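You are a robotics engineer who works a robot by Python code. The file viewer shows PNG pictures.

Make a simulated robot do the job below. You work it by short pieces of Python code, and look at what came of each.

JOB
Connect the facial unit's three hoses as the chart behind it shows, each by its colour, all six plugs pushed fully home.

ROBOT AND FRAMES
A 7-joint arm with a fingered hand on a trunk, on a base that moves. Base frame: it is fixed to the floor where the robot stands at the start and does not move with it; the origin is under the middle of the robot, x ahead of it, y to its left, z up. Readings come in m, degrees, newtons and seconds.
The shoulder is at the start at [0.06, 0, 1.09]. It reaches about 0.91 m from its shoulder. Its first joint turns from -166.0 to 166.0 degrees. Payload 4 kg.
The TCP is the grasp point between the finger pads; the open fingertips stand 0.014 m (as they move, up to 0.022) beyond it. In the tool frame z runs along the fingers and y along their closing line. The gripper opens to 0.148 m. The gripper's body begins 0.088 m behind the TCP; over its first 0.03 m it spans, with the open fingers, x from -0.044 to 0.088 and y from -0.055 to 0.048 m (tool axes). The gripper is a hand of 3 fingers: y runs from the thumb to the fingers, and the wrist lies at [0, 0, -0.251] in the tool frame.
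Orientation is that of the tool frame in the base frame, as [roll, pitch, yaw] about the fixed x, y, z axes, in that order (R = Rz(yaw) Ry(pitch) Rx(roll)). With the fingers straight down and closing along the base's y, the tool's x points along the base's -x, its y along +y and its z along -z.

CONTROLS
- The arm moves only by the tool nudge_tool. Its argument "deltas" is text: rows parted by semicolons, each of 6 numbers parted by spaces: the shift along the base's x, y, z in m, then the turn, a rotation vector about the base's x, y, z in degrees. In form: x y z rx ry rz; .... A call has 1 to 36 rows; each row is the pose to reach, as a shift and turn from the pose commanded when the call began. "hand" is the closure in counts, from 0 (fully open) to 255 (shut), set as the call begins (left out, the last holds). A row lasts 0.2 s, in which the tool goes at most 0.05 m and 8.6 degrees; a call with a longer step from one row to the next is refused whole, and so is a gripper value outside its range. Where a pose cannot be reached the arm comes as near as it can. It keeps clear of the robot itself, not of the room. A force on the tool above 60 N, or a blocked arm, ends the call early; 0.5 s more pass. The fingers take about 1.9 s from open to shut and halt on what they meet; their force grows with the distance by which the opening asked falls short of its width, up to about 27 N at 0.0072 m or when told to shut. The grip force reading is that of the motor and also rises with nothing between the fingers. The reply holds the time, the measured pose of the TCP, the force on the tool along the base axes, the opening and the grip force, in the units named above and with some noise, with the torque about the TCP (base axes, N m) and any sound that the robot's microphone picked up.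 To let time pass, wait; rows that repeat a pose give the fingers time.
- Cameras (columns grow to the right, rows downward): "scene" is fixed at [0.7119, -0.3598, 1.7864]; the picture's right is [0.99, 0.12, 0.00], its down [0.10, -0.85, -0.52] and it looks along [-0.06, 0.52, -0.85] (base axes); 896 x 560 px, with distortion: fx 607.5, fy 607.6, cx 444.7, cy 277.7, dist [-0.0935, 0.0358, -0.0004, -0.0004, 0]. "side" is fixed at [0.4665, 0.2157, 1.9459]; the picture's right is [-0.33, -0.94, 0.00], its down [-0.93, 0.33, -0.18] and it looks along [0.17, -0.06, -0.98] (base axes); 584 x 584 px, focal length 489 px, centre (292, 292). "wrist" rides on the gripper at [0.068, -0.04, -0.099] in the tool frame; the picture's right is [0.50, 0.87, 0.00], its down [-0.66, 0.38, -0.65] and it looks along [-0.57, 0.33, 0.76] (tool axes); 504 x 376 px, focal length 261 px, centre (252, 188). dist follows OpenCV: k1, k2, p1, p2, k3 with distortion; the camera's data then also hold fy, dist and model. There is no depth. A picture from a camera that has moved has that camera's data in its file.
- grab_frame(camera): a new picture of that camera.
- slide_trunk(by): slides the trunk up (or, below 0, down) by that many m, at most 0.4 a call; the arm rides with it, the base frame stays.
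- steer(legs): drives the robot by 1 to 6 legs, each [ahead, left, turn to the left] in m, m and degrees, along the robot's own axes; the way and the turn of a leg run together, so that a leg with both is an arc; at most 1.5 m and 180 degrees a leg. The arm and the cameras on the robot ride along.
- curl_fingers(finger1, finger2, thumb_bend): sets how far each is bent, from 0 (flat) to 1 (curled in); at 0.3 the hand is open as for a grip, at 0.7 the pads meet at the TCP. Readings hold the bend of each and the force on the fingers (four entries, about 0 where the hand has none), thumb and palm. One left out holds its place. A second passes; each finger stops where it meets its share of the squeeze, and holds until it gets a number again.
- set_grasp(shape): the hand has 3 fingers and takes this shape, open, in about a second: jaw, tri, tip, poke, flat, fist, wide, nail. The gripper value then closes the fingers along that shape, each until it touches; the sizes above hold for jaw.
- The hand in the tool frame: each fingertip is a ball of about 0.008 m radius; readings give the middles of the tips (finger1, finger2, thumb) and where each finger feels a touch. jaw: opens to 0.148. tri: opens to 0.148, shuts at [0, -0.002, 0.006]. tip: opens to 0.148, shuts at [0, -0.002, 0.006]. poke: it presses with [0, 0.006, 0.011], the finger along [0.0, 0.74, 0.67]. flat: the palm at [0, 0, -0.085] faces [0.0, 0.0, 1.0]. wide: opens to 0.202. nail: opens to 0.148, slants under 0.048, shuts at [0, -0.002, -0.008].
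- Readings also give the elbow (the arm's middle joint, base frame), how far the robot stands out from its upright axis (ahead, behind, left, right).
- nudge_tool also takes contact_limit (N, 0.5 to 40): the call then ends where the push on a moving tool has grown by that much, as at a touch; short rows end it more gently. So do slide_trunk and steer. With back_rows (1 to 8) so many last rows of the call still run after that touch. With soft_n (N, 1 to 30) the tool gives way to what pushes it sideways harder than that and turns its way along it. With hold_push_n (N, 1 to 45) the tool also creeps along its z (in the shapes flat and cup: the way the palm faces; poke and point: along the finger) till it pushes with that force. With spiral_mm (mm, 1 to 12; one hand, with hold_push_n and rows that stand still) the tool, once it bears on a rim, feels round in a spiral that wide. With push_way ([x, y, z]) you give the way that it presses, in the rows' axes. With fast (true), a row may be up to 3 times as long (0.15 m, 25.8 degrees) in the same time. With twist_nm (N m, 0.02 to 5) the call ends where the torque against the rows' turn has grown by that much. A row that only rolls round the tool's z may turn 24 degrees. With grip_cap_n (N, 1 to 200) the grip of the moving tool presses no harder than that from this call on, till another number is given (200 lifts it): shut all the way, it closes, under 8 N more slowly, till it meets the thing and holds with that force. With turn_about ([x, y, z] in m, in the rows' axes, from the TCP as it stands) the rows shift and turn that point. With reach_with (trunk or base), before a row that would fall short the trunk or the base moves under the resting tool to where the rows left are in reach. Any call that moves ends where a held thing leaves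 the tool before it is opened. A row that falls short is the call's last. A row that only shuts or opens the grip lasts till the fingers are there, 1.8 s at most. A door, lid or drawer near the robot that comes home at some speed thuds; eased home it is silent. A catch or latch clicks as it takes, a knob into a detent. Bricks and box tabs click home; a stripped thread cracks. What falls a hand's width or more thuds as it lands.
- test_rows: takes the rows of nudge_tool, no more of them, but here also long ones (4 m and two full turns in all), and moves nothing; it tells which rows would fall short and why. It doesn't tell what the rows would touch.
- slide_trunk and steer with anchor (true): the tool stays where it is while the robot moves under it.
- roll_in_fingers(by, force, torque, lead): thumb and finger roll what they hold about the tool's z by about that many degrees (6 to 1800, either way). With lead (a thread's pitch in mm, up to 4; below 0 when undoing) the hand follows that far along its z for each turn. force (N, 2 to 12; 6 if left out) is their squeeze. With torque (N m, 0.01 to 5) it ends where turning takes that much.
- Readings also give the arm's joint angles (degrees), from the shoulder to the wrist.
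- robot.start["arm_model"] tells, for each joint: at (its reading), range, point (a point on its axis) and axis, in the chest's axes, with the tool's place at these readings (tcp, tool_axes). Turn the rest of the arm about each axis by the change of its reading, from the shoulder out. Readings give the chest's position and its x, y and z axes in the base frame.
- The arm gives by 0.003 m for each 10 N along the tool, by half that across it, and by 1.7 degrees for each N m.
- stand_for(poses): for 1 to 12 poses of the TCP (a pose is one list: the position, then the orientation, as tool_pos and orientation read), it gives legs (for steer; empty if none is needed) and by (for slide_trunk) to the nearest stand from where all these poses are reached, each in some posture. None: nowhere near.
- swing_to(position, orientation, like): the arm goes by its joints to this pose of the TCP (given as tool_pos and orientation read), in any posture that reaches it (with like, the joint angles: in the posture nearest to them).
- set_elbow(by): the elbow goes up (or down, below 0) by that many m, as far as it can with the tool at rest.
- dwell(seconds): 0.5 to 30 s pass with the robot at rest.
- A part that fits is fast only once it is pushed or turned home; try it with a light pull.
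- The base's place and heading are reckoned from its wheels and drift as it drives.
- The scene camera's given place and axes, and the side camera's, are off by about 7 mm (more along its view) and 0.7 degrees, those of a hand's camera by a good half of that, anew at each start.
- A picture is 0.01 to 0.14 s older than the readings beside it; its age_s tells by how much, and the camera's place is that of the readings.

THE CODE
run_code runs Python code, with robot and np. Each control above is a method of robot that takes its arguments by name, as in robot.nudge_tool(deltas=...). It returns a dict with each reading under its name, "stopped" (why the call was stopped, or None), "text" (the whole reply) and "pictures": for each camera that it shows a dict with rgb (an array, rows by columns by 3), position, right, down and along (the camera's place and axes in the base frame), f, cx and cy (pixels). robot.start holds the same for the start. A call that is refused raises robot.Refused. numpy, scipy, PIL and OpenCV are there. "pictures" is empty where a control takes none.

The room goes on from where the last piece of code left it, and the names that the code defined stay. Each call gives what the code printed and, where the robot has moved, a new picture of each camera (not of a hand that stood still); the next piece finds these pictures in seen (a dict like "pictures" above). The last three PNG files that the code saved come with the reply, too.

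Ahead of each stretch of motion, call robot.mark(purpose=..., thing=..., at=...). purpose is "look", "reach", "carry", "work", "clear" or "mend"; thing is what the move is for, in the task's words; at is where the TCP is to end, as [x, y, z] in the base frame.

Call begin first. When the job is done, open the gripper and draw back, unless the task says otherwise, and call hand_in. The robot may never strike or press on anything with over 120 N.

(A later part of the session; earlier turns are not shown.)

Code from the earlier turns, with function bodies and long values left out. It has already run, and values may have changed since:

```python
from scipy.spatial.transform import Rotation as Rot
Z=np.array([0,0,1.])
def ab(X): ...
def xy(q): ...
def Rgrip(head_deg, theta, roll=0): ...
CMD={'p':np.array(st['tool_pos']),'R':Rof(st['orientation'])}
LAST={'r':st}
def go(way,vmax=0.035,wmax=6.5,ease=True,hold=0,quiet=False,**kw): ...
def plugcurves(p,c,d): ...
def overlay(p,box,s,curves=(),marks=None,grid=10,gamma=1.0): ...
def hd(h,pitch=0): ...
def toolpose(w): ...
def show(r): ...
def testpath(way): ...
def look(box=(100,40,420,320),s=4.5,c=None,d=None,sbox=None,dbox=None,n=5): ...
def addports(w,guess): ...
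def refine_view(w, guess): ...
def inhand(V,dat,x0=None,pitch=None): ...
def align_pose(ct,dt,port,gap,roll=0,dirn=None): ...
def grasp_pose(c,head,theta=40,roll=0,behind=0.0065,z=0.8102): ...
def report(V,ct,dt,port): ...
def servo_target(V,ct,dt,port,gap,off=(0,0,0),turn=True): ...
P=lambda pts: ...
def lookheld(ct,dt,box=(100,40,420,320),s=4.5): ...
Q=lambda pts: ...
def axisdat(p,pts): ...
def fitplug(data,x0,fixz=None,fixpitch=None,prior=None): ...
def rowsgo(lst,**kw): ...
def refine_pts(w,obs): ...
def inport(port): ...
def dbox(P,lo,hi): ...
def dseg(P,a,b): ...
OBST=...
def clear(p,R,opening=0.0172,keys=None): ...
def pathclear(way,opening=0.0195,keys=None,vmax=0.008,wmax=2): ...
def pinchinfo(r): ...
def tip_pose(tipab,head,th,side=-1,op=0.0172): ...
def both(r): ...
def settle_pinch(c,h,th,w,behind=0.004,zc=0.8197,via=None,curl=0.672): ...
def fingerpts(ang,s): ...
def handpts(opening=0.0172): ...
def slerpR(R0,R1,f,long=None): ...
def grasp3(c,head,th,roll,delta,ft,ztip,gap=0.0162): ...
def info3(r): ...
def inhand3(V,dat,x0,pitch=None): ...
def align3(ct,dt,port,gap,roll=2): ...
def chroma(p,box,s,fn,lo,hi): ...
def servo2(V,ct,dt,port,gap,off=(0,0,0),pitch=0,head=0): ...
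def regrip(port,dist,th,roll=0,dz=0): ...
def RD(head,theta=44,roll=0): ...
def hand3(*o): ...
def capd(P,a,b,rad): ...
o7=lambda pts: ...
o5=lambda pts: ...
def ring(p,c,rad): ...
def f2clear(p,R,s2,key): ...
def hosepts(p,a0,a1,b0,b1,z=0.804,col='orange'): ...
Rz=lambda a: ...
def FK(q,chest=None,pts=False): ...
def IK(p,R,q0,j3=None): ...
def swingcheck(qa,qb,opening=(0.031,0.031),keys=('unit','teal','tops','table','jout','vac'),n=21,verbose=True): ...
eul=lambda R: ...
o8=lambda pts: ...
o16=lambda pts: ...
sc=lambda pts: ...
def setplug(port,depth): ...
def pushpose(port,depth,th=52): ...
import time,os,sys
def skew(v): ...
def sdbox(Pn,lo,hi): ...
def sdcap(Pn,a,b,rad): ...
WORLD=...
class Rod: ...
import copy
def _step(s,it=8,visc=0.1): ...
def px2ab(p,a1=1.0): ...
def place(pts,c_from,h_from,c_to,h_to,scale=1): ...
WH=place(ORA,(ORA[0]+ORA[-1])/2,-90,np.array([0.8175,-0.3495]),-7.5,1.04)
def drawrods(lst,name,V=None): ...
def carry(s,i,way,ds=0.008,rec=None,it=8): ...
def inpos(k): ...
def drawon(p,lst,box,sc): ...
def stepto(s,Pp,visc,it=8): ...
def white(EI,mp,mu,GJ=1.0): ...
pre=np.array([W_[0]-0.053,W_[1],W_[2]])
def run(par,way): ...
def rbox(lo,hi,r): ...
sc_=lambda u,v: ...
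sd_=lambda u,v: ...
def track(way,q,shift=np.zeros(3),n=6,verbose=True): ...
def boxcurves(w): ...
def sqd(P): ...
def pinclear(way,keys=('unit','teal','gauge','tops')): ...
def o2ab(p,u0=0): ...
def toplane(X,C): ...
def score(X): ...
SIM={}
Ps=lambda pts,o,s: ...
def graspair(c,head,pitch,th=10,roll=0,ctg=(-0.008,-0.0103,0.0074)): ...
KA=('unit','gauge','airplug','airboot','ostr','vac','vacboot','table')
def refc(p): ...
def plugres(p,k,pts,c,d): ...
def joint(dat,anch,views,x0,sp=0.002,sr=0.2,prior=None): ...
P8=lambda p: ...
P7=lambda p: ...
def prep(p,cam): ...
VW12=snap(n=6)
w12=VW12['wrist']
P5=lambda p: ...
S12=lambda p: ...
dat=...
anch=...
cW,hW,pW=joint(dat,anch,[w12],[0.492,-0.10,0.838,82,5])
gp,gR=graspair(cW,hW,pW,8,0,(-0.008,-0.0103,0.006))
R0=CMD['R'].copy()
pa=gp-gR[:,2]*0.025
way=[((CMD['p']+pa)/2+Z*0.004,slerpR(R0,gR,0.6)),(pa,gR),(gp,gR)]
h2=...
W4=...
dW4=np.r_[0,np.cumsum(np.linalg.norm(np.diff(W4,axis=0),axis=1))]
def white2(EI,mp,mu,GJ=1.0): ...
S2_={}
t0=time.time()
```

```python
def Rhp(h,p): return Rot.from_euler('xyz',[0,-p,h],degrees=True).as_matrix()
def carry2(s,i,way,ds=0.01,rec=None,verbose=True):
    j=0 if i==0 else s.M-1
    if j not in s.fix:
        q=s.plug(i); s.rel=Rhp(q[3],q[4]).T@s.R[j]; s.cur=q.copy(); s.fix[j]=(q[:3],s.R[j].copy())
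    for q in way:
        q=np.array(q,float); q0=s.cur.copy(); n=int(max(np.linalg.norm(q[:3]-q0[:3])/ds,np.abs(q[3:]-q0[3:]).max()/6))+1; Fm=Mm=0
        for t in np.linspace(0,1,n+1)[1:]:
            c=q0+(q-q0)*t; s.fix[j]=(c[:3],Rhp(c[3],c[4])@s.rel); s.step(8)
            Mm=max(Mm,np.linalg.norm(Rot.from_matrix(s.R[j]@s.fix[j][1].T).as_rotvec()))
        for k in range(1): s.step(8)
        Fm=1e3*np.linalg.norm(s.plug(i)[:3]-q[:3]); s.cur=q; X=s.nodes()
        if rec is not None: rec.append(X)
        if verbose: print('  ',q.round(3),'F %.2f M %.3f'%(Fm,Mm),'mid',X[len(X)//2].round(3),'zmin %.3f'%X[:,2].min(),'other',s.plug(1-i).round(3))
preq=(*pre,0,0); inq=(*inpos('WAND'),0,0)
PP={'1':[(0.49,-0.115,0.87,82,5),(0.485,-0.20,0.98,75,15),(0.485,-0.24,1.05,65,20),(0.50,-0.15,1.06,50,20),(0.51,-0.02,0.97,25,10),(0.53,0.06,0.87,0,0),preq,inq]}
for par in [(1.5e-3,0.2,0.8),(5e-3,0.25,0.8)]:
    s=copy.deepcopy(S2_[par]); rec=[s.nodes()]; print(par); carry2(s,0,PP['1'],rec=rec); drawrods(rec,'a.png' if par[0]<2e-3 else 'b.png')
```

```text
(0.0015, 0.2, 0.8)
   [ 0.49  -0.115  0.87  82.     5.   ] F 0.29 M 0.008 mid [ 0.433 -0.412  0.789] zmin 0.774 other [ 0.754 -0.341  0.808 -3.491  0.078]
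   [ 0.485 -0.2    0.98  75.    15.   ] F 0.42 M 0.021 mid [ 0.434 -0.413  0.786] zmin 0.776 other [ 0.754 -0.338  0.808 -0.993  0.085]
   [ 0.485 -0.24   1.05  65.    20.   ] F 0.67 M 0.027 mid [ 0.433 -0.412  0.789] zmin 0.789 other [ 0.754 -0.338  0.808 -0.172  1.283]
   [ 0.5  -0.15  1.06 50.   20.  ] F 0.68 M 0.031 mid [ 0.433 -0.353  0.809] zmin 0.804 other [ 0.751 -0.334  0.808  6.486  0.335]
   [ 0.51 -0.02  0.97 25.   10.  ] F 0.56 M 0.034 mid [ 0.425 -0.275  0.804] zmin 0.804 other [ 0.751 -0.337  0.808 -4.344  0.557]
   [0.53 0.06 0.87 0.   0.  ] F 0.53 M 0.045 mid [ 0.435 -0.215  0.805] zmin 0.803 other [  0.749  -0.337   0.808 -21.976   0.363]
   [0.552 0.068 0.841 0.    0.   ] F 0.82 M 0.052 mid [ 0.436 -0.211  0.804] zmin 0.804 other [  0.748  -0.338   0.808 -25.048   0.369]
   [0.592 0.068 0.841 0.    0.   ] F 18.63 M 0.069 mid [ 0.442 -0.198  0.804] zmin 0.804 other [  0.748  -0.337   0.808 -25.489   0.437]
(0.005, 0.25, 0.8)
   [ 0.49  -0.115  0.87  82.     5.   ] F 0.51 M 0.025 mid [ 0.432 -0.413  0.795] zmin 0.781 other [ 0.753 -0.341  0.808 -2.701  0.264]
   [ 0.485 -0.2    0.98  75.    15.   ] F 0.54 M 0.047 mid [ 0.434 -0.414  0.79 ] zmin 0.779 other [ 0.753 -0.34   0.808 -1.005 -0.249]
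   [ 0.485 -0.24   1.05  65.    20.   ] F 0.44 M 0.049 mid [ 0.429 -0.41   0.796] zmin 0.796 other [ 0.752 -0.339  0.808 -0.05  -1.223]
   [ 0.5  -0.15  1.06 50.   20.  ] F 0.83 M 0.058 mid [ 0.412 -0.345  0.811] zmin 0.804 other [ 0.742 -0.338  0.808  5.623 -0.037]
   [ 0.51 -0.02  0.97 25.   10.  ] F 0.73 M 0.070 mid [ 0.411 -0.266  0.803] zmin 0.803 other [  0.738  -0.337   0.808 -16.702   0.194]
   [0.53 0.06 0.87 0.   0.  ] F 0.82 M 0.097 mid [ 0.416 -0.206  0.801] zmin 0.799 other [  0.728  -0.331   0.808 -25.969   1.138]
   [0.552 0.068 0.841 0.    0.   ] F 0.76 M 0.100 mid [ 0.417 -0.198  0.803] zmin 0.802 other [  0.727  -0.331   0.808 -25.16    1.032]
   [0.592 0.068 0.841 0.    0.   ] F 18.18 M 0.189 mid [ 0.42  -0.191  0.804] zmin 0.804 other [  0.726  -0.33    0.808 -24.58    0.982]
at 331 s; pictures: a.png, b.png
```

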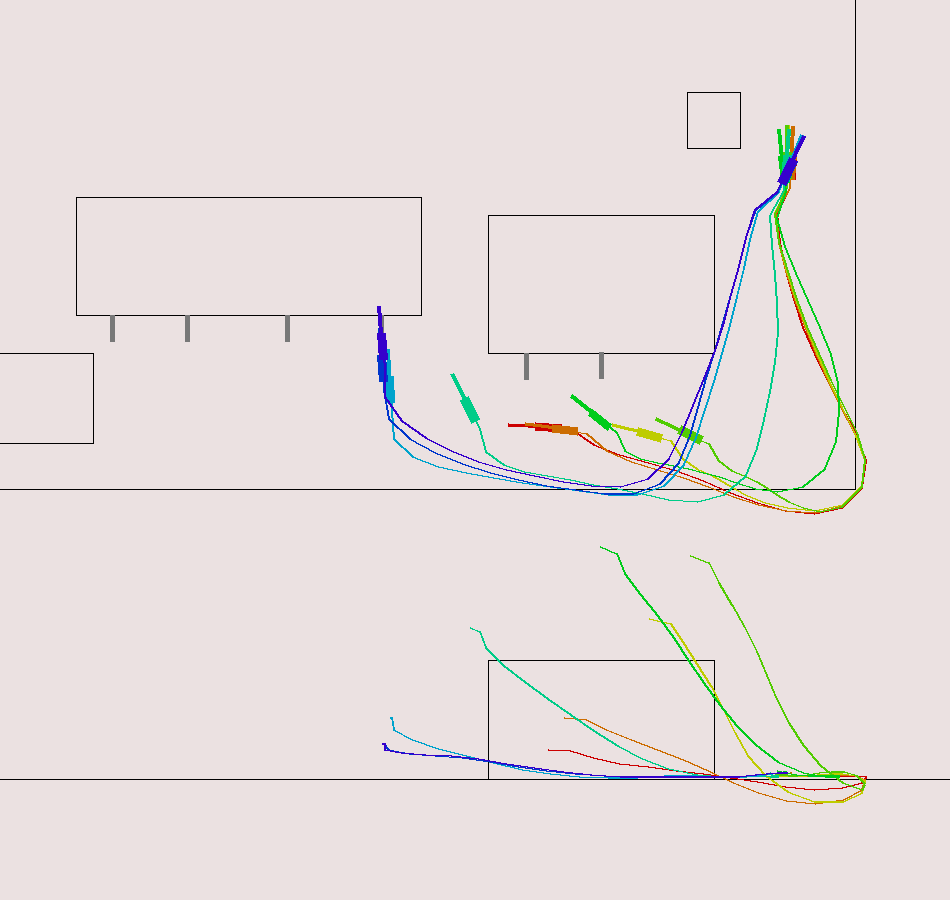

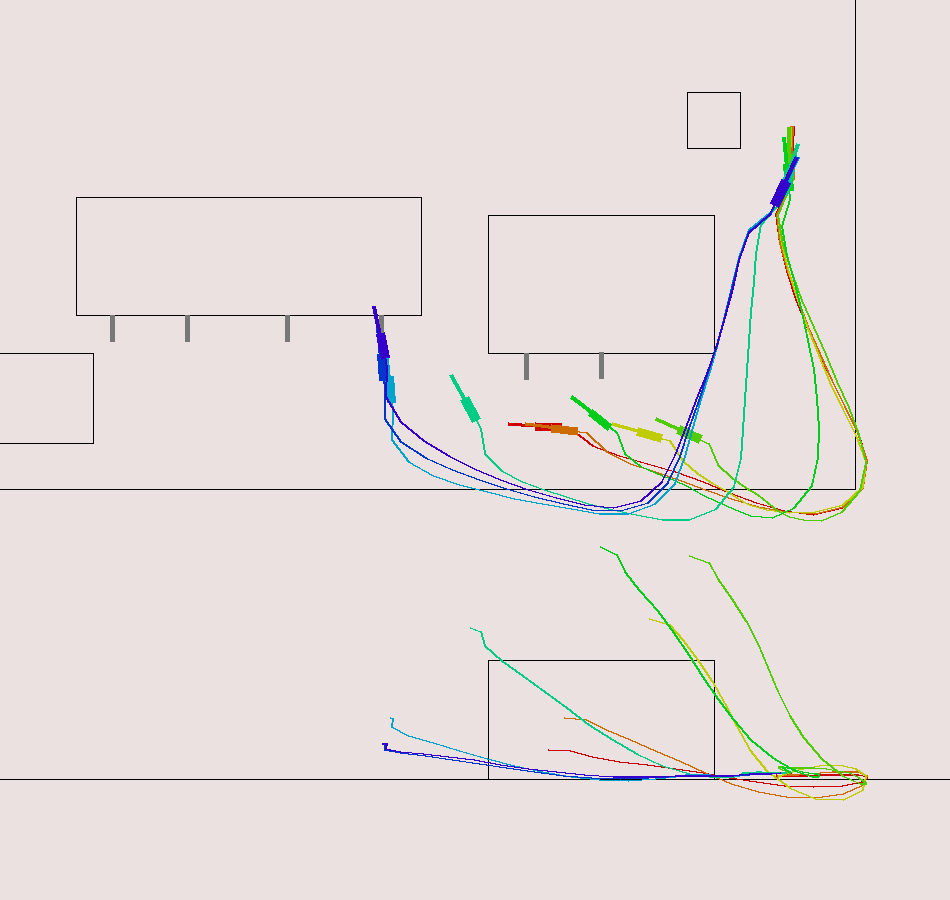

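```python
PP['2']=[(0.49,-0.110,0.865,83,3),(0.487,-0.15,0.955,72,12),(0.485,-0.22,1.035,55,20),(0.485,-0.265,1.085,42,22),(0.495,-0.24,1.115,38,22),(0.515,-0.12,1.075,35,18),(0.52,-0.01,0.97,25,10),(0.535,0.055,0.875,6,2),preq]
for par in [(1.5e-3,0.2,0.8),(3e-3,0.2,0.8),(5e-3,0.25,0.8)]:
    s=copy.deepcopy(S2_[par]); rec=[s.nodes()]; print(par); carry2(s,0,PP['2'],rec=rec); SIM['W',par]=s
drawrods(rec,'a.png')
ctg=np.array([-0.008,-0.005,0.006])
def plugway(lst,ct_,th):
    return [(xy(q[:3])-Rgrip(q[3],th+q[4],0)@ct_,Rgrip(q[3],th+q[4],0)) for q in lst]
full=way+plugway(PP['2'],ctg,8); print(testpath(full))
sh0=np.zeros(3); track(full,np.array(LAST['r']['joint angles'],float));
```

```text
(0.0015, 0.2, 0.8)
   [ 0.49  -0.11   0.865 83.     3.   ] F 0.30 M 0.007 mid [ 0.433 -0.413  0.793] zmin 0.780 other [ 0.754 -0.342  0.808 -2.907  0.09 ]
   [ 0.487 -0.15   0.955 72.    12.   ] F 0.56 M 0.019 mid [ 0.433 -0.413  0.792] zmin 0.785 other [ 0.754 -0.342  0.808 -3.413  0.169]
   [ 0.485 -0.22   1.035 55.    20.   ] F 0.62 M 0.024 mid [ 0.432 -0.412  0.794] zmin 0.794 other [ 0.754 -0.342  0.808 -3.736  0.724]
   [ 0.485 -0.265  1.085 42.    22.   ] F 0.58 M 0.027 mid [ 0.432 -0.404  0.805] zmin 0.801 other [ 0.754 -0.341  0.808 -3.023  0.404]
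   [ 0.495 -0.24   1.115 38.    22.   ] F 0.64 M 0.031 mid [ 0.431 -0.347  0.814] zmin 0.804 other [ 0.754 -0.338  0.808  9.021  0.27 ]
   [ 0.515 -0.12   1.075 35.    18.   ] F 0.69 M 0.031 mid [ 0.437 -0.296  0.81 ] zmin 0.804 other [ 0.754 -0.339  0.808  2.714  0.316]
   [ 0.52 -0.01  0.97 25.   10.  ] F 0.50 M 0.032 mid [ 0.432 -0.261  0.804] zmin 0.804 other [ 0.754 -0.341  0.808 -5.724  0.534]
   [0.535 0.055 0.875 6.    2.   ] F 0.58 M 0.052 mid [ 0.441 -0.23   0.804] zmin 0.804 other [  0.753  -0.341   0.808 -11.285   0.448]
   [0.552 0.068 0.841 0.    0.   ] F 0.79 M 0.059 mid [ 0.441 -0.218  0.804] zmin 0.804 other [  0.752  -0.342   0.808 -19.939   0.484]
(0.003, 0.2, 0.8)
   [ 0.49  -0.11   0.865 83.     3.   ] F 0.37 M 0.015 mid [ 0.433 -0.413  0.796] zmin 0.783 other [ 0.753 -0.342  0.808 -4.453  0.294]
   [ 0.487 -0.15   0.955 72.    12.   ] F 0.52 M 0.028 mid [ 0.433 -0.413  0.794] zmin 0.788 other [ 0.753 -0.341  0.808 -3.001  0.325]
   [ 0.485 -0.22   1.035 55.    20.   ] F 0.56 M 0.035 mid [ 0.432 -0.412  0.798] zmin 0.798 other [ 0.753 -0.341  0.808 -3.001  0.323]
   [ 0.485 -0.265  1.085 42.    22.   ] F 0.58 M 0.041 mid [ 0.429 -0.403  0.805] zmin 0.801 other [ 0.754 -0.339  0.808  8.23   0.195]
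   [ 0.495 -0.24   1.115 38.    22.   ] F 0.77 M 0.051 mid [ 0.421 -0.354  0.818] zmin 0.804 other [ 0.743 -0.344  0.808 14.997  0.184]
   [ 0.515 -0.12   1.075 35.    18.   ] F 0.66 M 0.047 mid [ 0.418 -0.281  0.81 ] zmin 0.804 other [ 0.743 -0.347  0.808 -8.448  0.255]
   [ 0.52 -0.01  0.97 25.   10.  ] F 0.62 M 0.050 mid [ 0.42  -0.259  0.804] zmin 0.804 other [  0.742  -0.349   0.808 -18.808   1.474]
   [0.535 0.055 0.875 6.    2.   ] F 0.63 M 0.063 mid [ 0.429 -0.218  0.804] zmin 0.802 other [  0.74   -0.349   0.808 -26.611   1.346]
   [0.552 0.068 0.841 0.    0.   ] F 0.71 M 0.077 mid [ 0.433 -0.207  0.804] zmin 0.804 other [  0.739  -0.349   0.808 -27.24    1.377]
(0.005, 0.25, 0.8)
   [ 0.49  -0.11   0.865 83.     3.   ] F 0.48 M 0.024 mid [ 0.432 -0.413  0.795] zmin 0.782 other [ 0.754 -0.341  0.808 -2.636  0.32 ]
   [ 0.487 -0.15   0.955 72.    12.   ] F 0.58 M 0.039 mid [ 0.433 -0.413  0.794] zmin 0.788 other [ 0.753 -0.34   0.808 -0.286  0.265]
   [ 0.485 -0.22   1.035 55.    20.   ] F 0.54 M 0.046 mid [ 0.431 -0.412  0.8  ] zmin 0.800 other [ 0.753 -0.34   0.808 -0.663 -0.25 ]
   [ 0.485 -0.265  1.085 42.    22.   ] F 0.68 M 0.059 mid [ 0.429 -0.407  0.807] zmin 0.803 other [ 0.754 -0.342  0.808 10.411 -1.754]
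   [ 0.495 -0.24   1.115 38.    22.   ] F 0.78 M 0.070 mid [ 0.412 -0.331  0.816] zmin 0.804 other [ 0.743 -0.342  0.808  5.666 -0.336]
   [ 0.515 -0.12   1.075 35.    18.   ] F 0.76 M 0.065 mid [ 0.413 -0.277  0.811] zmin 0.804 other [  0.741  -0.339   0.808 -10.384  -0.184]
   [ 0.52 -0.01  0.97 25.   10.  ] F 0.74 M 0.069 mid [ 0.415 -0.255  0.803] zmin 0.803 other [  0.739  -0.338   0.808 -18.837   0.199]
   [0.535 0.055 0.875 6.    2.   ] F 0.78 M 0.090 mid [ 0.416 -0.213  0.801] zmin 0.799 other [  0.729  -0.333   0.808 -27.204   1.609]
   [0.552 0.068 0.841 0.    0.   ] F 0.87 M 0.105 mid [ 0.418 -0.201  0.803] zmin 0.802 other [  0.727  -0.331   0.808 -25.63    1.403]
every row is in reach
[ 0.491 -0.092  0.882] [  -3.5   16.7   24.5  140.1    8.1   17.  -150.7] err 0 reach 0.426
[ 0.481 -0.111  0.863] [   0.5   21.4   26.2  138.5   -1.5   20.3 -166.5] err 0 reach 0.44
[ 0.481 -0.107  0.839] [  -3.4   25.9   22.8  138.4   -3.9   15.6 -164.3] err 0 reach 0.439
[ 0.484 -0.118  0.869] [   6.8   21.1   29.7  138.4    1.4   21.1 -170.8] err 0 reach 0.447
[ 0.479 -0.158  0.958] [  70.7   17.    83.   138.9    4.7   34.9 -172. ] err 0 reach 0.465
[ 0.475 -0.225  1.037] [ 112.1   26.3  112.1  135.4    3.2   46.  -164.3] err 0 reach 0.493
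[ 0.474 -0.268  1.086] [ 126.1   29.7  121.8  130.9    2.1   51.4 -154.5] err 0 reach 0.512
[ 0.484 -0.242  1.116] [ 130.5   29.4  132.5  129.4    3.    52.6 -144.6] err 0 reach 0.508
[ 0.504 -0.122  1.077] [ 121.8   21.3  147.   135.5    0.7   39.4 -118.4] err 0 reach 0.447
[ 0.509 -0.009  0.973] [102.4  -3.2 147.  135.    2.4  24.4 -89.7] err 0 reach 0.402
[0.526 0.059 0.88 ] [ 96.9 -29.9 147.  121.3  24.4  26.3 -80. ] err 0 reach 0.433
[0.543 0.073 0.846] [ 98.2 -38.7 147.  114.6  32.3  28.8 -79.7] err 0 reach 0.46
at 331 s; pictures: scene, wrist, side, a.png
```

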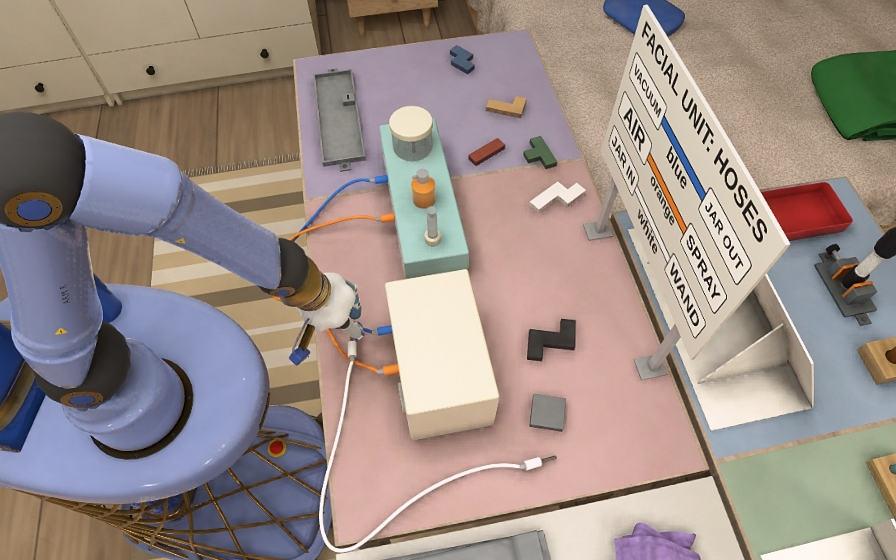

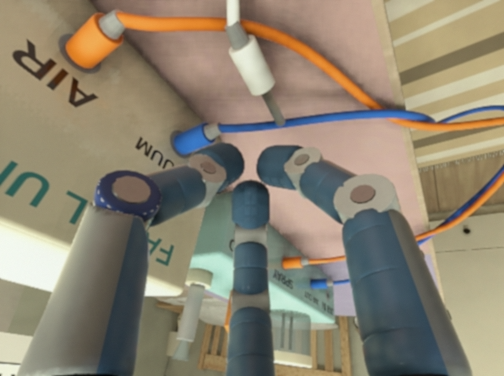

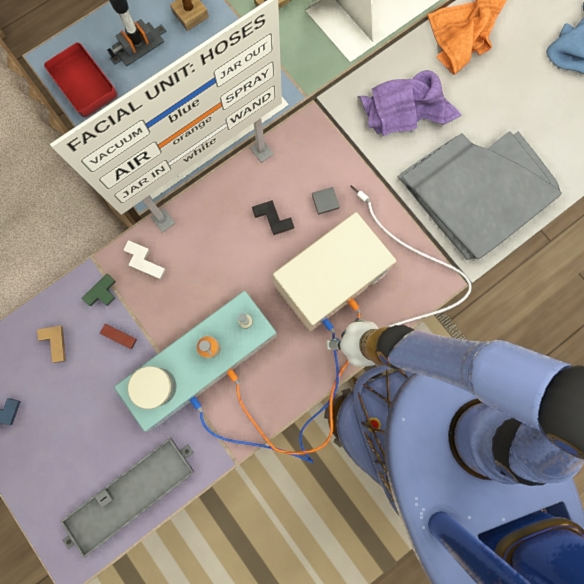

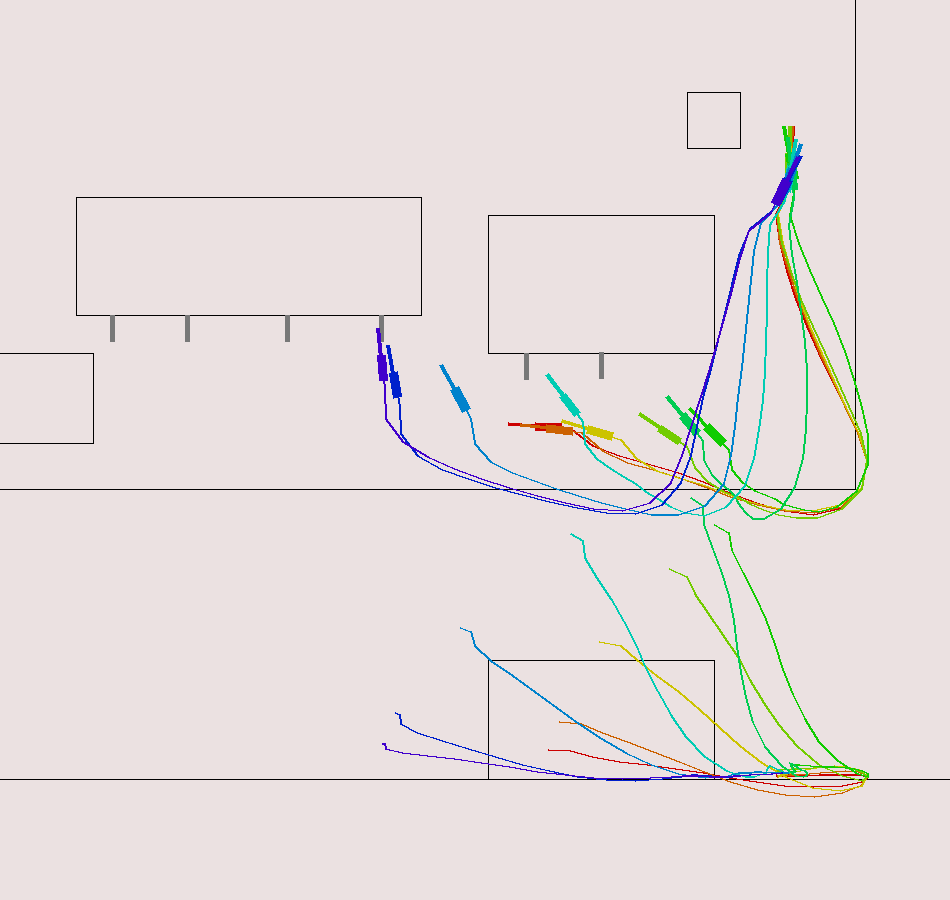

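```python
PP['3']=[(0.49,-0.107,0.862,78,2),(0.49,-0.15,0.955,52,10),(0.488,-0.22,1.035,30,17),(0.488,-0.265,1.085,20,20),(0.497,-0.24,1.115,20,20),(0.515,-0.12,1.075,25,16),(0.52,-0.01,0.97,20,8),(0.535,0.055,0.875,5,2),preq]
for par in [(1.5e-3,0.2,0.8),(5e-3,0.25,0.8)]:
    s=copy.deepcopy(S2_[par]); rec=[s.nodes()]; print(par); carry2(s,0,PP['3'],rec=rec); SIM['W',par]=s
full=way+plugway(PP['3'],ctg,8); track(full,np.array(LAST['r']['joint angles'],float));
ST=np.array([[0.532,-0.1516,0.8407],[0.5168,-0.139,0.836],[0.504,-0.130,0.831],[0.4905,-0.119,0.826],[0.483,-0.111,0.823],[0.476,-0.101,0.820],[0.469,-0.088,0.817],[0.462,-0.07,0.814]])
OBST['airplug']=lambda P:capd(P,[0.544,-0.1516,0.8407],[0.567,-0.1516,0.8407],0.0071)
print(clear(gp,gR,(0.012,0.012,0.031),KA), pathclear(way[:2],(0.031,0.031,0.031),KA))
```

```text
(0.0015, 0.2, 0.8)
   [ 0.49  -0.107  0.862 78.     2.   ] F 0.36 M 0.010 mid [ 0.432 -0.413  0.797] zmin 0.785 other [ 0.754 -0.342  0.808 -4.033  0.201]
   [ 0.49  -0.15   0.955 52.    10.   ] F 0.59 M 0.024 mid [ 0.432 -0.413  0.796] zmin 0.793 other [ 0.754 -0.341  0.808 -2.991  0.291]
   [ 0.488 -0.22   1.035 30.    17.   ] F 0.61 M 0.031 mid [ 0.431 -0.412  0.801] zmin 0.801 other [ 0.754 -0.341  0.808 -2.822  0.674]
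   [ 0.488 -0.265  1.085 20.    20.   ] F 0.61 M 0.031 mid [ 0.43  -0.396  0.806] zmin 0.803 other [ 0.753 -0.34   0.808  1.831  0.361]
   [ 0.497 -0.24   1.115 20.    20.   ] F 0.73 M 0.034 mid [ 0.435 -0.347  0.816] zmin 0.804 other [ 0.753 -0.338  0.808 12.741  0.332]
   [ 0.515 -0.12   1.075 25.    16.   ] F 0.62 M 0.033 mid [ 0.434 -0.281  0.808] zmin 0.804 other [ 0.753 -0.339  0.808  3.92   0.362]
   [ 0.52 -0.01  0.97 20.    8.  ] F 0.55 M 0.036 mid [ 0.43  -0.26   0.804] zmin 0.804 other [ 0.752 -0.341  0.808 -7.521  0.574]
   [0.535 0.055 0.875 5.    2.   ] F 0.54 M 0.054 mid [ 0.44  -0.225  0.804] zmin 0.804 other [  0.751  -0.343   0.808 -18.522   0.515]
   [0.552 0.068 0.841 0.    0.   ] F 0.57 M 0.047 mid [ 0.442 -0.214  0.804] zmin 0.804 other [  0.751  -0.344   0.808 -24.743   0.521]
(0.005, 0.25, 0.8)
   [ 0.49  -0.107  0.862 78.     2.   ] F 0.48 M 0.024 mid [ 0.432 -0.413  0.795] zmin 0.784 other [ 0.754 -0.341  0.808 -2.535  0.358]
   [ 0.49  -0.15   0.955 52.    10.   ] F 0.73 M 0.053 mid [ 0.432 -0.412  0.797] zmin 0.795 other [ 0.754 -0.34   0.808 -0.687  0.267]
   [ 0.488 -0.22   1.035 30.    17.   ] F 0.66 M 0.062 mid [ 0.43  -0.409  0.802] zmin 0.802 other [ 0.754 -0.34   0.808  4.957 -0.19 ]
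   [ 0.488 -0.265  1.085 20.    20.   ] F 0.77 M 0.073 mid [ 0.425 -0.389  0.807] zmin 0.803 other [ 0.752 -0.341  0.808  9.987 -0.432]
   [ 0.497 -0.24   1.115 20.    20.   ] F 0.75 M 0.074 mid [ 0.416 -0.301  0.813] zmin 0.804 other [ 0.746 -0.338  0.808 -2.442 -0.764]
   [ 0.515 -0.12   1.075 25.    16.   ] F 0.72 M 0.074 mid [ 0.417 -0.263  0.809] zmin 0.804 other [  0.743  -0.336   0.808 -13.452  -0.313]
   [ 0.52 -0.01  0.97 20.    8.  ] F 0.76 M 0.076 mid [ 0.417 -0.252  0.804] zmin 0.804 other [  0.742  -0.334   0.808 -18.64    0.194]
   [0.535 0.055 0.875 5.    2.   ] F 0.77 M 0.090 mid [ 0.422 -0.213  0.802] zmin 0.800 other [  0.737  -0.332   0.808 -25.971   1.388]
   [0.552 0.068 0.841 0.    0.   ] F 0.78 M 0.101 mid [ 0.424 -0.202  0.803] zmin 0.803 other [  0.735  -0.331   0.808 -24.549   1.188]
[ 0.491 -0.092  0.882] [  -3.5   16.7   24.5  140.1    8.1   17.  -150.7] err 0 reach 0.426
[ 0.481 -0.111  0.863] [   0.5   21.4   26.2  138.5   -1.5   20.3 -166.5] err 0 reach 0.44
[ 0.481 -0.107  0.839] [  -3.4   25.9   22.8  138.4   -3.9   15.6 -164.3] err 0 reach 0.439
[ 0.483 -0.115  0.867] [   2.2   20.6   26.4  139.     1.6   19.4 -164.6] err 0 reach 0.44
[ 0.48  -0.154  0.958] [ -62.3   -1.7  -51.9  143.    27.5   31.7 -172. ] err 0.01 reach 0.437
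[ 0.477 -0.221  1.037] [ -41.4  -21.1  -39.5  141.5    7.3   37.4 -141. ] err 0 reach 0.451
[ 0.477 -0.264  1.087] [ -33.1  -26.3  -36.4  136.4    3.9   43.6 -133.1] err 0 reach 0.474
[ 0.486 -0.239  1.117] [ -32.2  -26.9  -29.1  132.7    3.6   47.7 -126.3] err 0 reach 0.48
[ 0.504 -0.12   1.077] [ -37.1  -18.2  -12.2  135.2    5.2   39.8 -111.3] err 0 reach 0.44
[ 0.51  -0.008  0.974] [-43.8   3.7   2.8 133.   -5.8  27.6 -76.2] err 0 reach 0.407
[0.526 0.059 0.88 ] [-57.2  26.   -2.2 121.2 -10.5  24.8 -48.1] err 0 reach 0.433
[0.543 0.073 0.846] [-57.   33.9  -2.4 114.7  -8.2  25.4 -45.3] err 0 reach 0.46
{'unit': 24.7, 'gauge': 27.4, 'vac': 24.6, 'vacboot': 23.0, 'table': 22.0, 'airplug': 25.5, 'ostr': 1.9, 'airboot': 25.7} {'unit': 20.0, 'gauge': 38.1, 'vac': 37.2, 'vacboot': 32.9, 'table': 44.2, 'airplug': 33.2, 'ostr': 21.0, 'airboot': 32.8}
at 331 s; pictures: none, as the robot has not moved
```

```python
tp_=testpath(full); print(tp_)
if 'every row' in tp_:
    robot.mark(purpose='mend',thing='white hose, first plug',at=[float(x) for x in gp])
    r=go(way[:2],vmax=0.015,wmax=6.5,hand=176)
    if not r['stopped']:
        r=robot.curl_fingers(finger1=0.688,finger2=0.688); LAST['r']=r; show(r)
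        VW13=look(box=(130,60,370,260),s=6,c=cW,d=hd(hW,pW))
        overlay(VW13['wrist'],(0,60,300,260),5,refc(VW13['wrist'])+plugcurves(VW13['wrist'],cW,hd(hW,pW)),gamma=0.8).save('a.png')
```

```text
every row is in reach
t: 334.1 | tool_pos: [0.4906, 0.0416, 0.8631] | orientation: [179.8, 8.8, -78.2] | contact_force: [0.2, -0.3, -0.3] | torque: [0.0, -0.02, -0.01] | finger_gap: 0.0462 | gripper_force: 0.0 | bend: [0.58, 0.58, 0.58] | finger forces: [0.0, 0.0, 0.0, 0.0, 0.1, 0.0] | fingertips: [[0.0272, 0.0155, 0.005], [-0.0261, 0.0165, 0.0057], [-0.0008, -0.0309, 0.0052]] | joint angles: [7.0, 24.4, 33.9, 138.5, -13.9, 19.7, -154.5]
TCP ab [ 0.4802 -0.1087  0.8631] F ab [ 0.0999 -0.3464 -0.3   ]
t: 335.1 | tool_pos: [0.4906, 0.0411, 0.8627] | orientation: [179.8, 8.8, -78.2] | contact_force: [0.3, 0.4, 0.5] | mean force: [0.15, 0.01, 0.03] | torque: [0.02, 0.03, 0.0] | finger_gap: 0.0234 | gripper_force: 0.0 | bend: [0.68, 0.68, 0.58] | finger forces: [0.0, 0.1, 0.1, 0.0, 0.0, 0.1] | fingertips: [[0.0109, 0.0063, 0.0065], [-0.0108, 0.0056, 0.0056], [-0.0008, -0.0309, 0.0052]] | joint angles: [7.1, 24.4, 33.8, 138.5, -13.9, 19.6, -154.6]
TCP ab [ 0.4801 -0.1092  0.8627] F ab [ 0.146  -0.0358  0.03  ]
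TCP(cam) [ 0.4813 -0.1088  0.8628]
tips [[0.474, -0.1179, 0.8548], [0.4769, -0.0968, 0.859], [0.5122, -0.1104, 0.8577]]
at 335 s; pictures: scene, wrist, side, b.png, a.png
```

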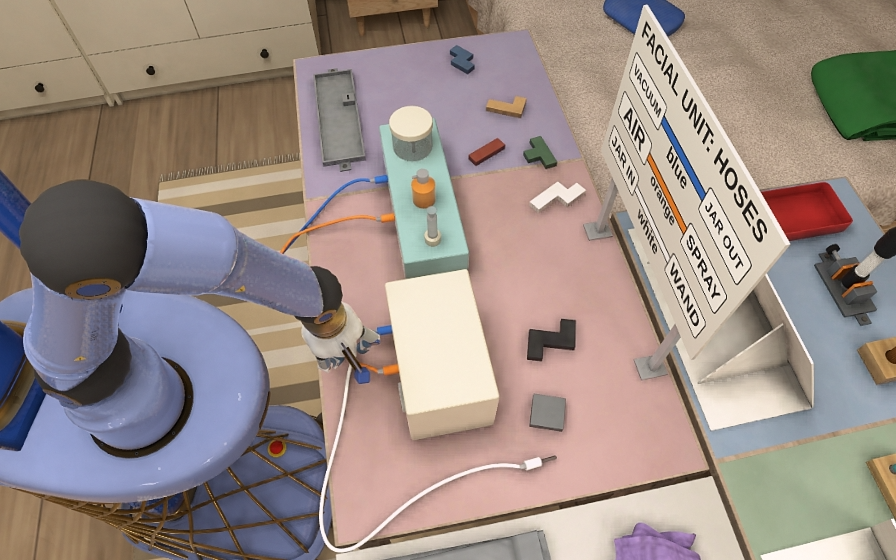

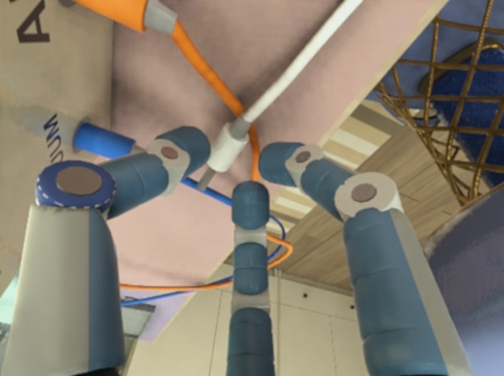

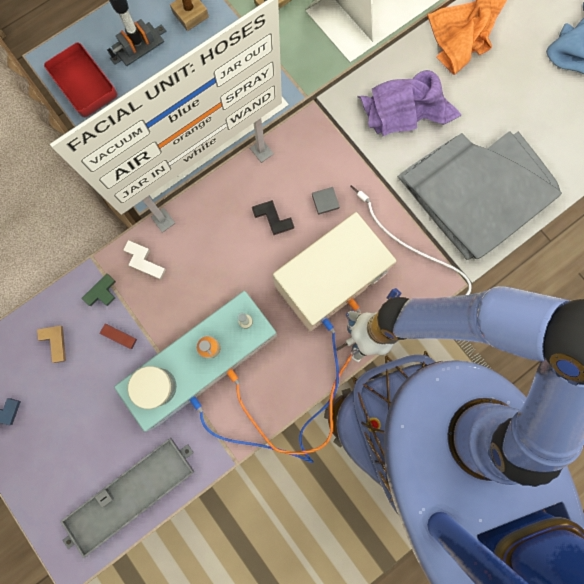

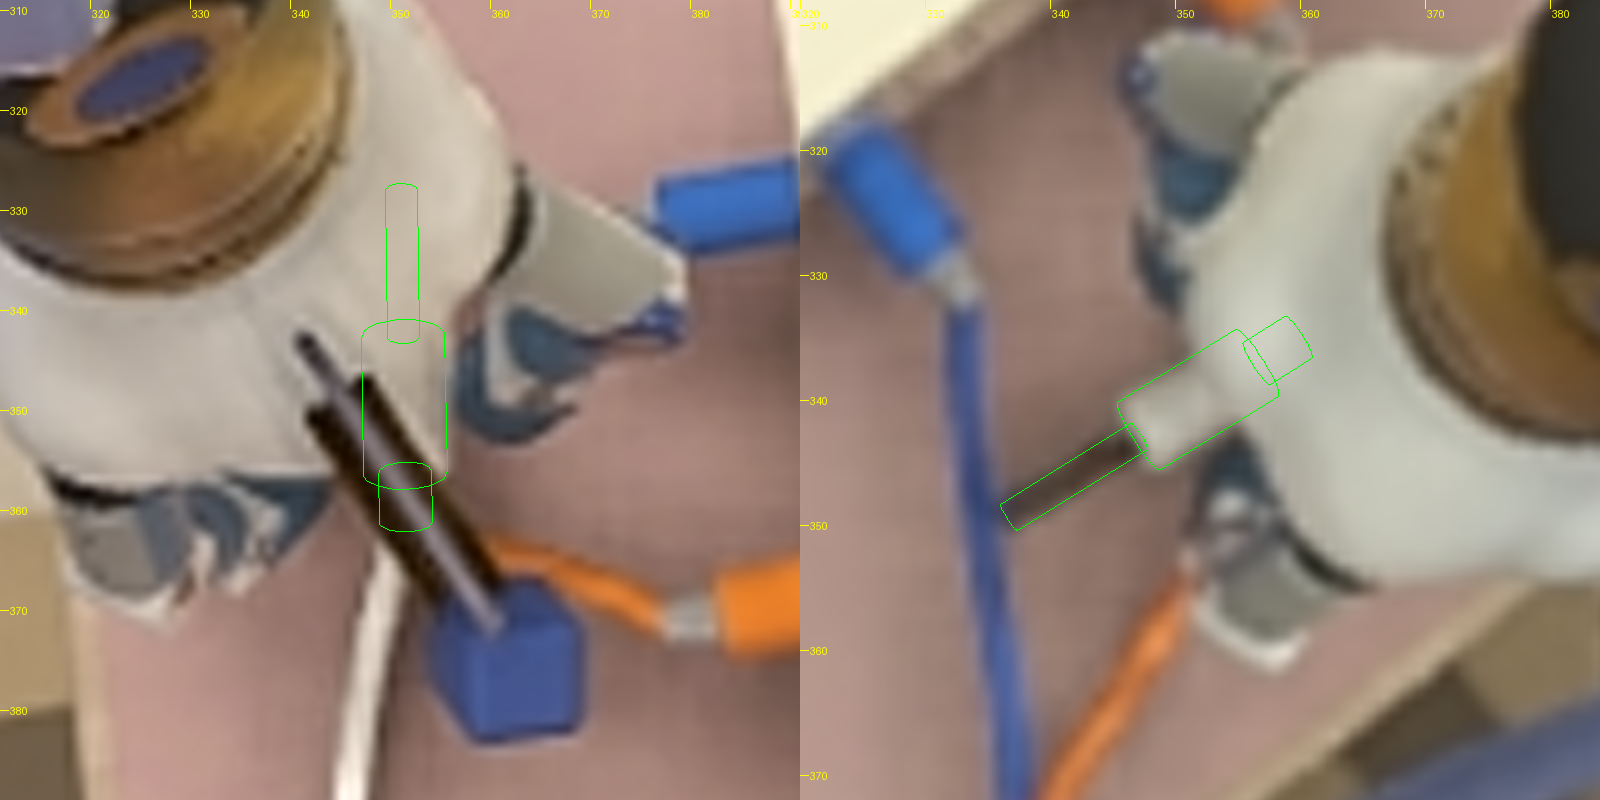

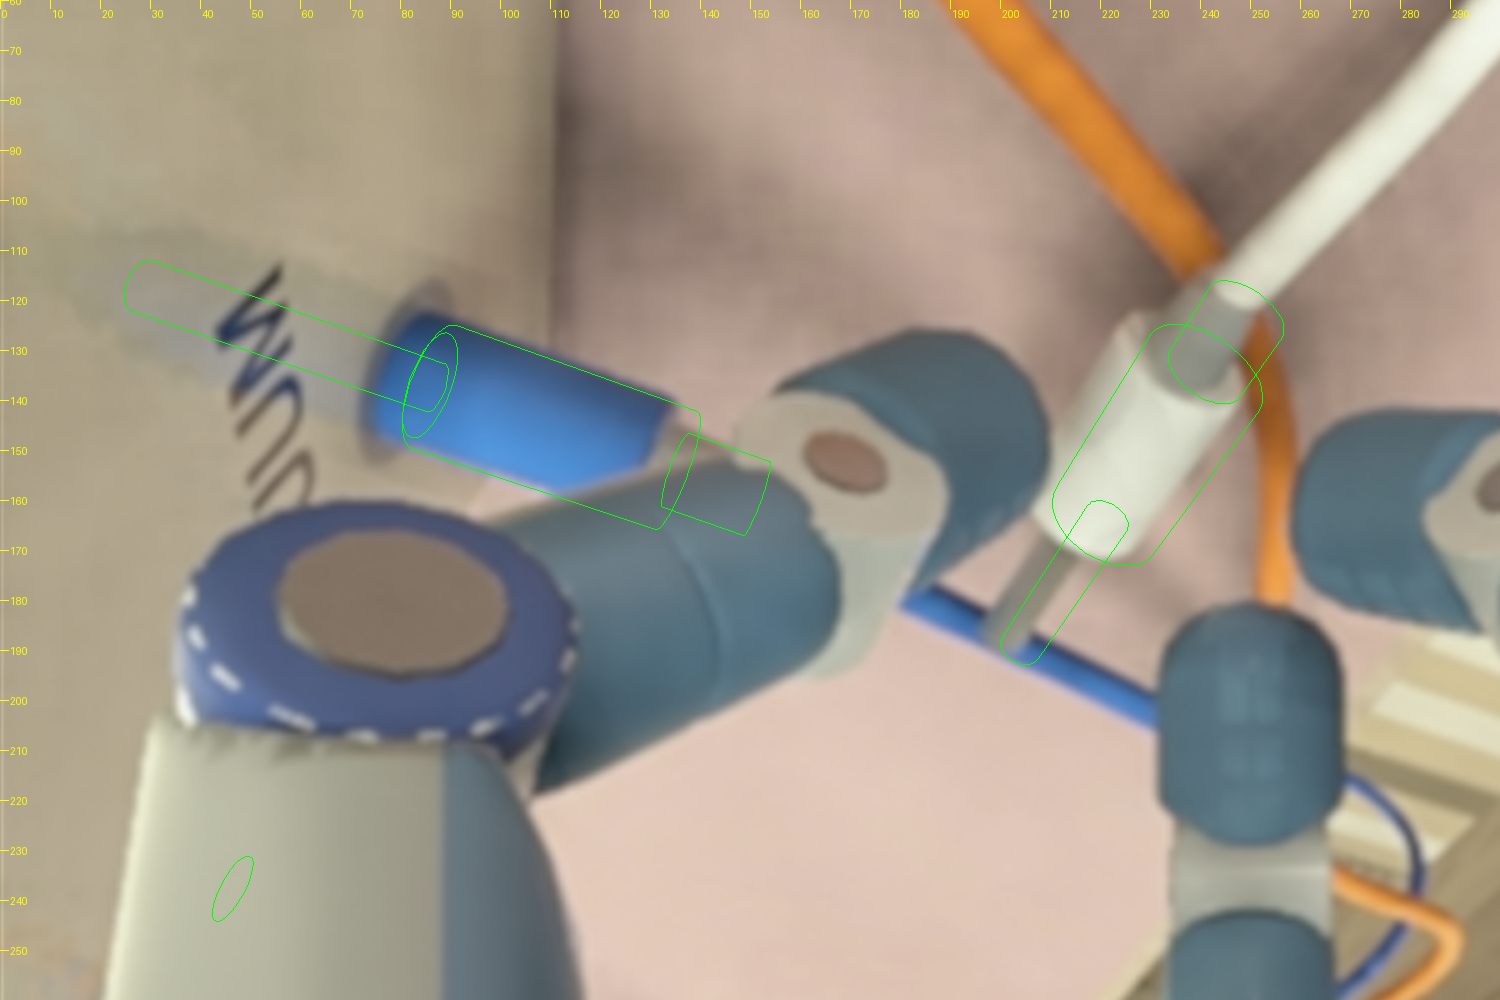

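```python
w13=VW13['wrist']; P5b=lambda p:Ps(p,(0,60),5)
dat13=dat+[(w13,'b',P5b([(1123,325),(1095,385),(1060,458),(1033,512),(1060,545),(1110,560),(1132,548),(1180,485),(1232,410)])),(w13,'p',P5b([(1030,555),(1000,600),(1065,575),(1040,615),(1005,652)])),
   (VW13['side'],'t',Ps([(1008-800,517)],(320,308),12.5))]
anch13=anch+[(w13,'b','VAC',P5b([(470,322),(560,355),(650,390),(450,455),(540,483),(377,400),(395,345),(662,435)]))]
cW,hW,pW=joint(dat13,anch13,[w12,w13],[0.492,-0.099,0.834,84,1])
T_,R_=toolpose(w13); print('in tool',R_.T@(cW-T_),R_.T@hd(hW,pW),ab(T_))
sh_t=R_.T@(cW-T_)-np.array([-0.008,-0.0103,0.0060]); print(sh_t); print(clear(T_+R_@sh_t,R_,(0.012,0.012,0.031),KA))
p0=CMD['p'].copy(); R0=CMD['R'].copy()
if np.abs(sh_t[:2]).max()<0.006 and 0.018<sh_t[2]<0.032:
    way=[(p0+R_@np.r_[sh_t[:2],0.010],R0),(p0+R_@sh_t,R0)]
    r=go(way,vmax=0.005,wmax=2,contact_limit=3,hold=1); info3(r)
    VW14=look(box=(130,60,370,260),s=6,c=cW,d=hd(hW,pW))
    overlay(VW14['wrist'],(0,60,300,260),5,refc(VW14['wrist'])+plugcurves(VW14['wrist'],cW,hd(hW,pW)),gamma=0.8).save('a.png')
```

```text
plug [ 0.4914 -0.0994  0.8351 84.0672 -0.0086] sd [0.0002 0.0004 0.0005 0.2629 0.5554] rms 1.3
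view [-1.9679 -0.5213 -1.1299] [ 0.194   0.2362 -0.1714]
view [-2.9534 -0.8349  1.276 ] [ 0.0674 -0.0099  0.1885]
in tool [-0.0069 -0.0123  0.0305] [-0.988  -0.005   0.1546] [ 0.4781 -0.1097  0.8642]
[ 0.0011 -0.002   0.0245]
{'unit': 25.2, 'gauge': 28.1, 'vac': 25.4, 'vacboot': 23.6, 'table': 23.3, 'airplug': 25.6, 'ostr': 3.2, 'airboot': 25.7}
t: 337.1 | tool_pos: [0.4912, 0.0435, 0.8377] | orientation: [179.8, 8.8, -78.2] | contact_force: [0.1, -0.4, -1.0] | torque: [-0.01, 0.03, 0.0] | finger_gap: 0.0234 | gripper_force: 0.0 | bend: [0.68, 0.68, 0.58] | finger forces: [0.1, 0.0, 0.0, 0.0, 0.0, 0.0] | fingertips: [[0.0097, 0.0059, 0.0054], [-0.0099, 0.0064, 0.0059], [-0.0008, -0.0309, 0.0052]] | joint angles: [2.0, 28.6, 28.7, 138.1, -17.5, 15.4, -151.5]
TCP ab [ 0.4814 -0.1071  0.8377] F ab [-0.0256 -0.4115 -1.    ]
0 tip [ 0.4746 -0.1152  0.8309] no touch
1 tip [ 0.4761 -0.0958  0.8334] no touch
2 tip [ 0.5122 -0.1086  0.8326] no touch
TCP(cam) [ 0.4823 -0.1078  0.8382]
tips [[0.4755, -0.1159, 0.8314], [0.477, -0.0965, 0.8339], [0.5132, -0.1093, 0.8331]]
at 337 s; pictures: scene, wrist, side, b.png, a.png
```

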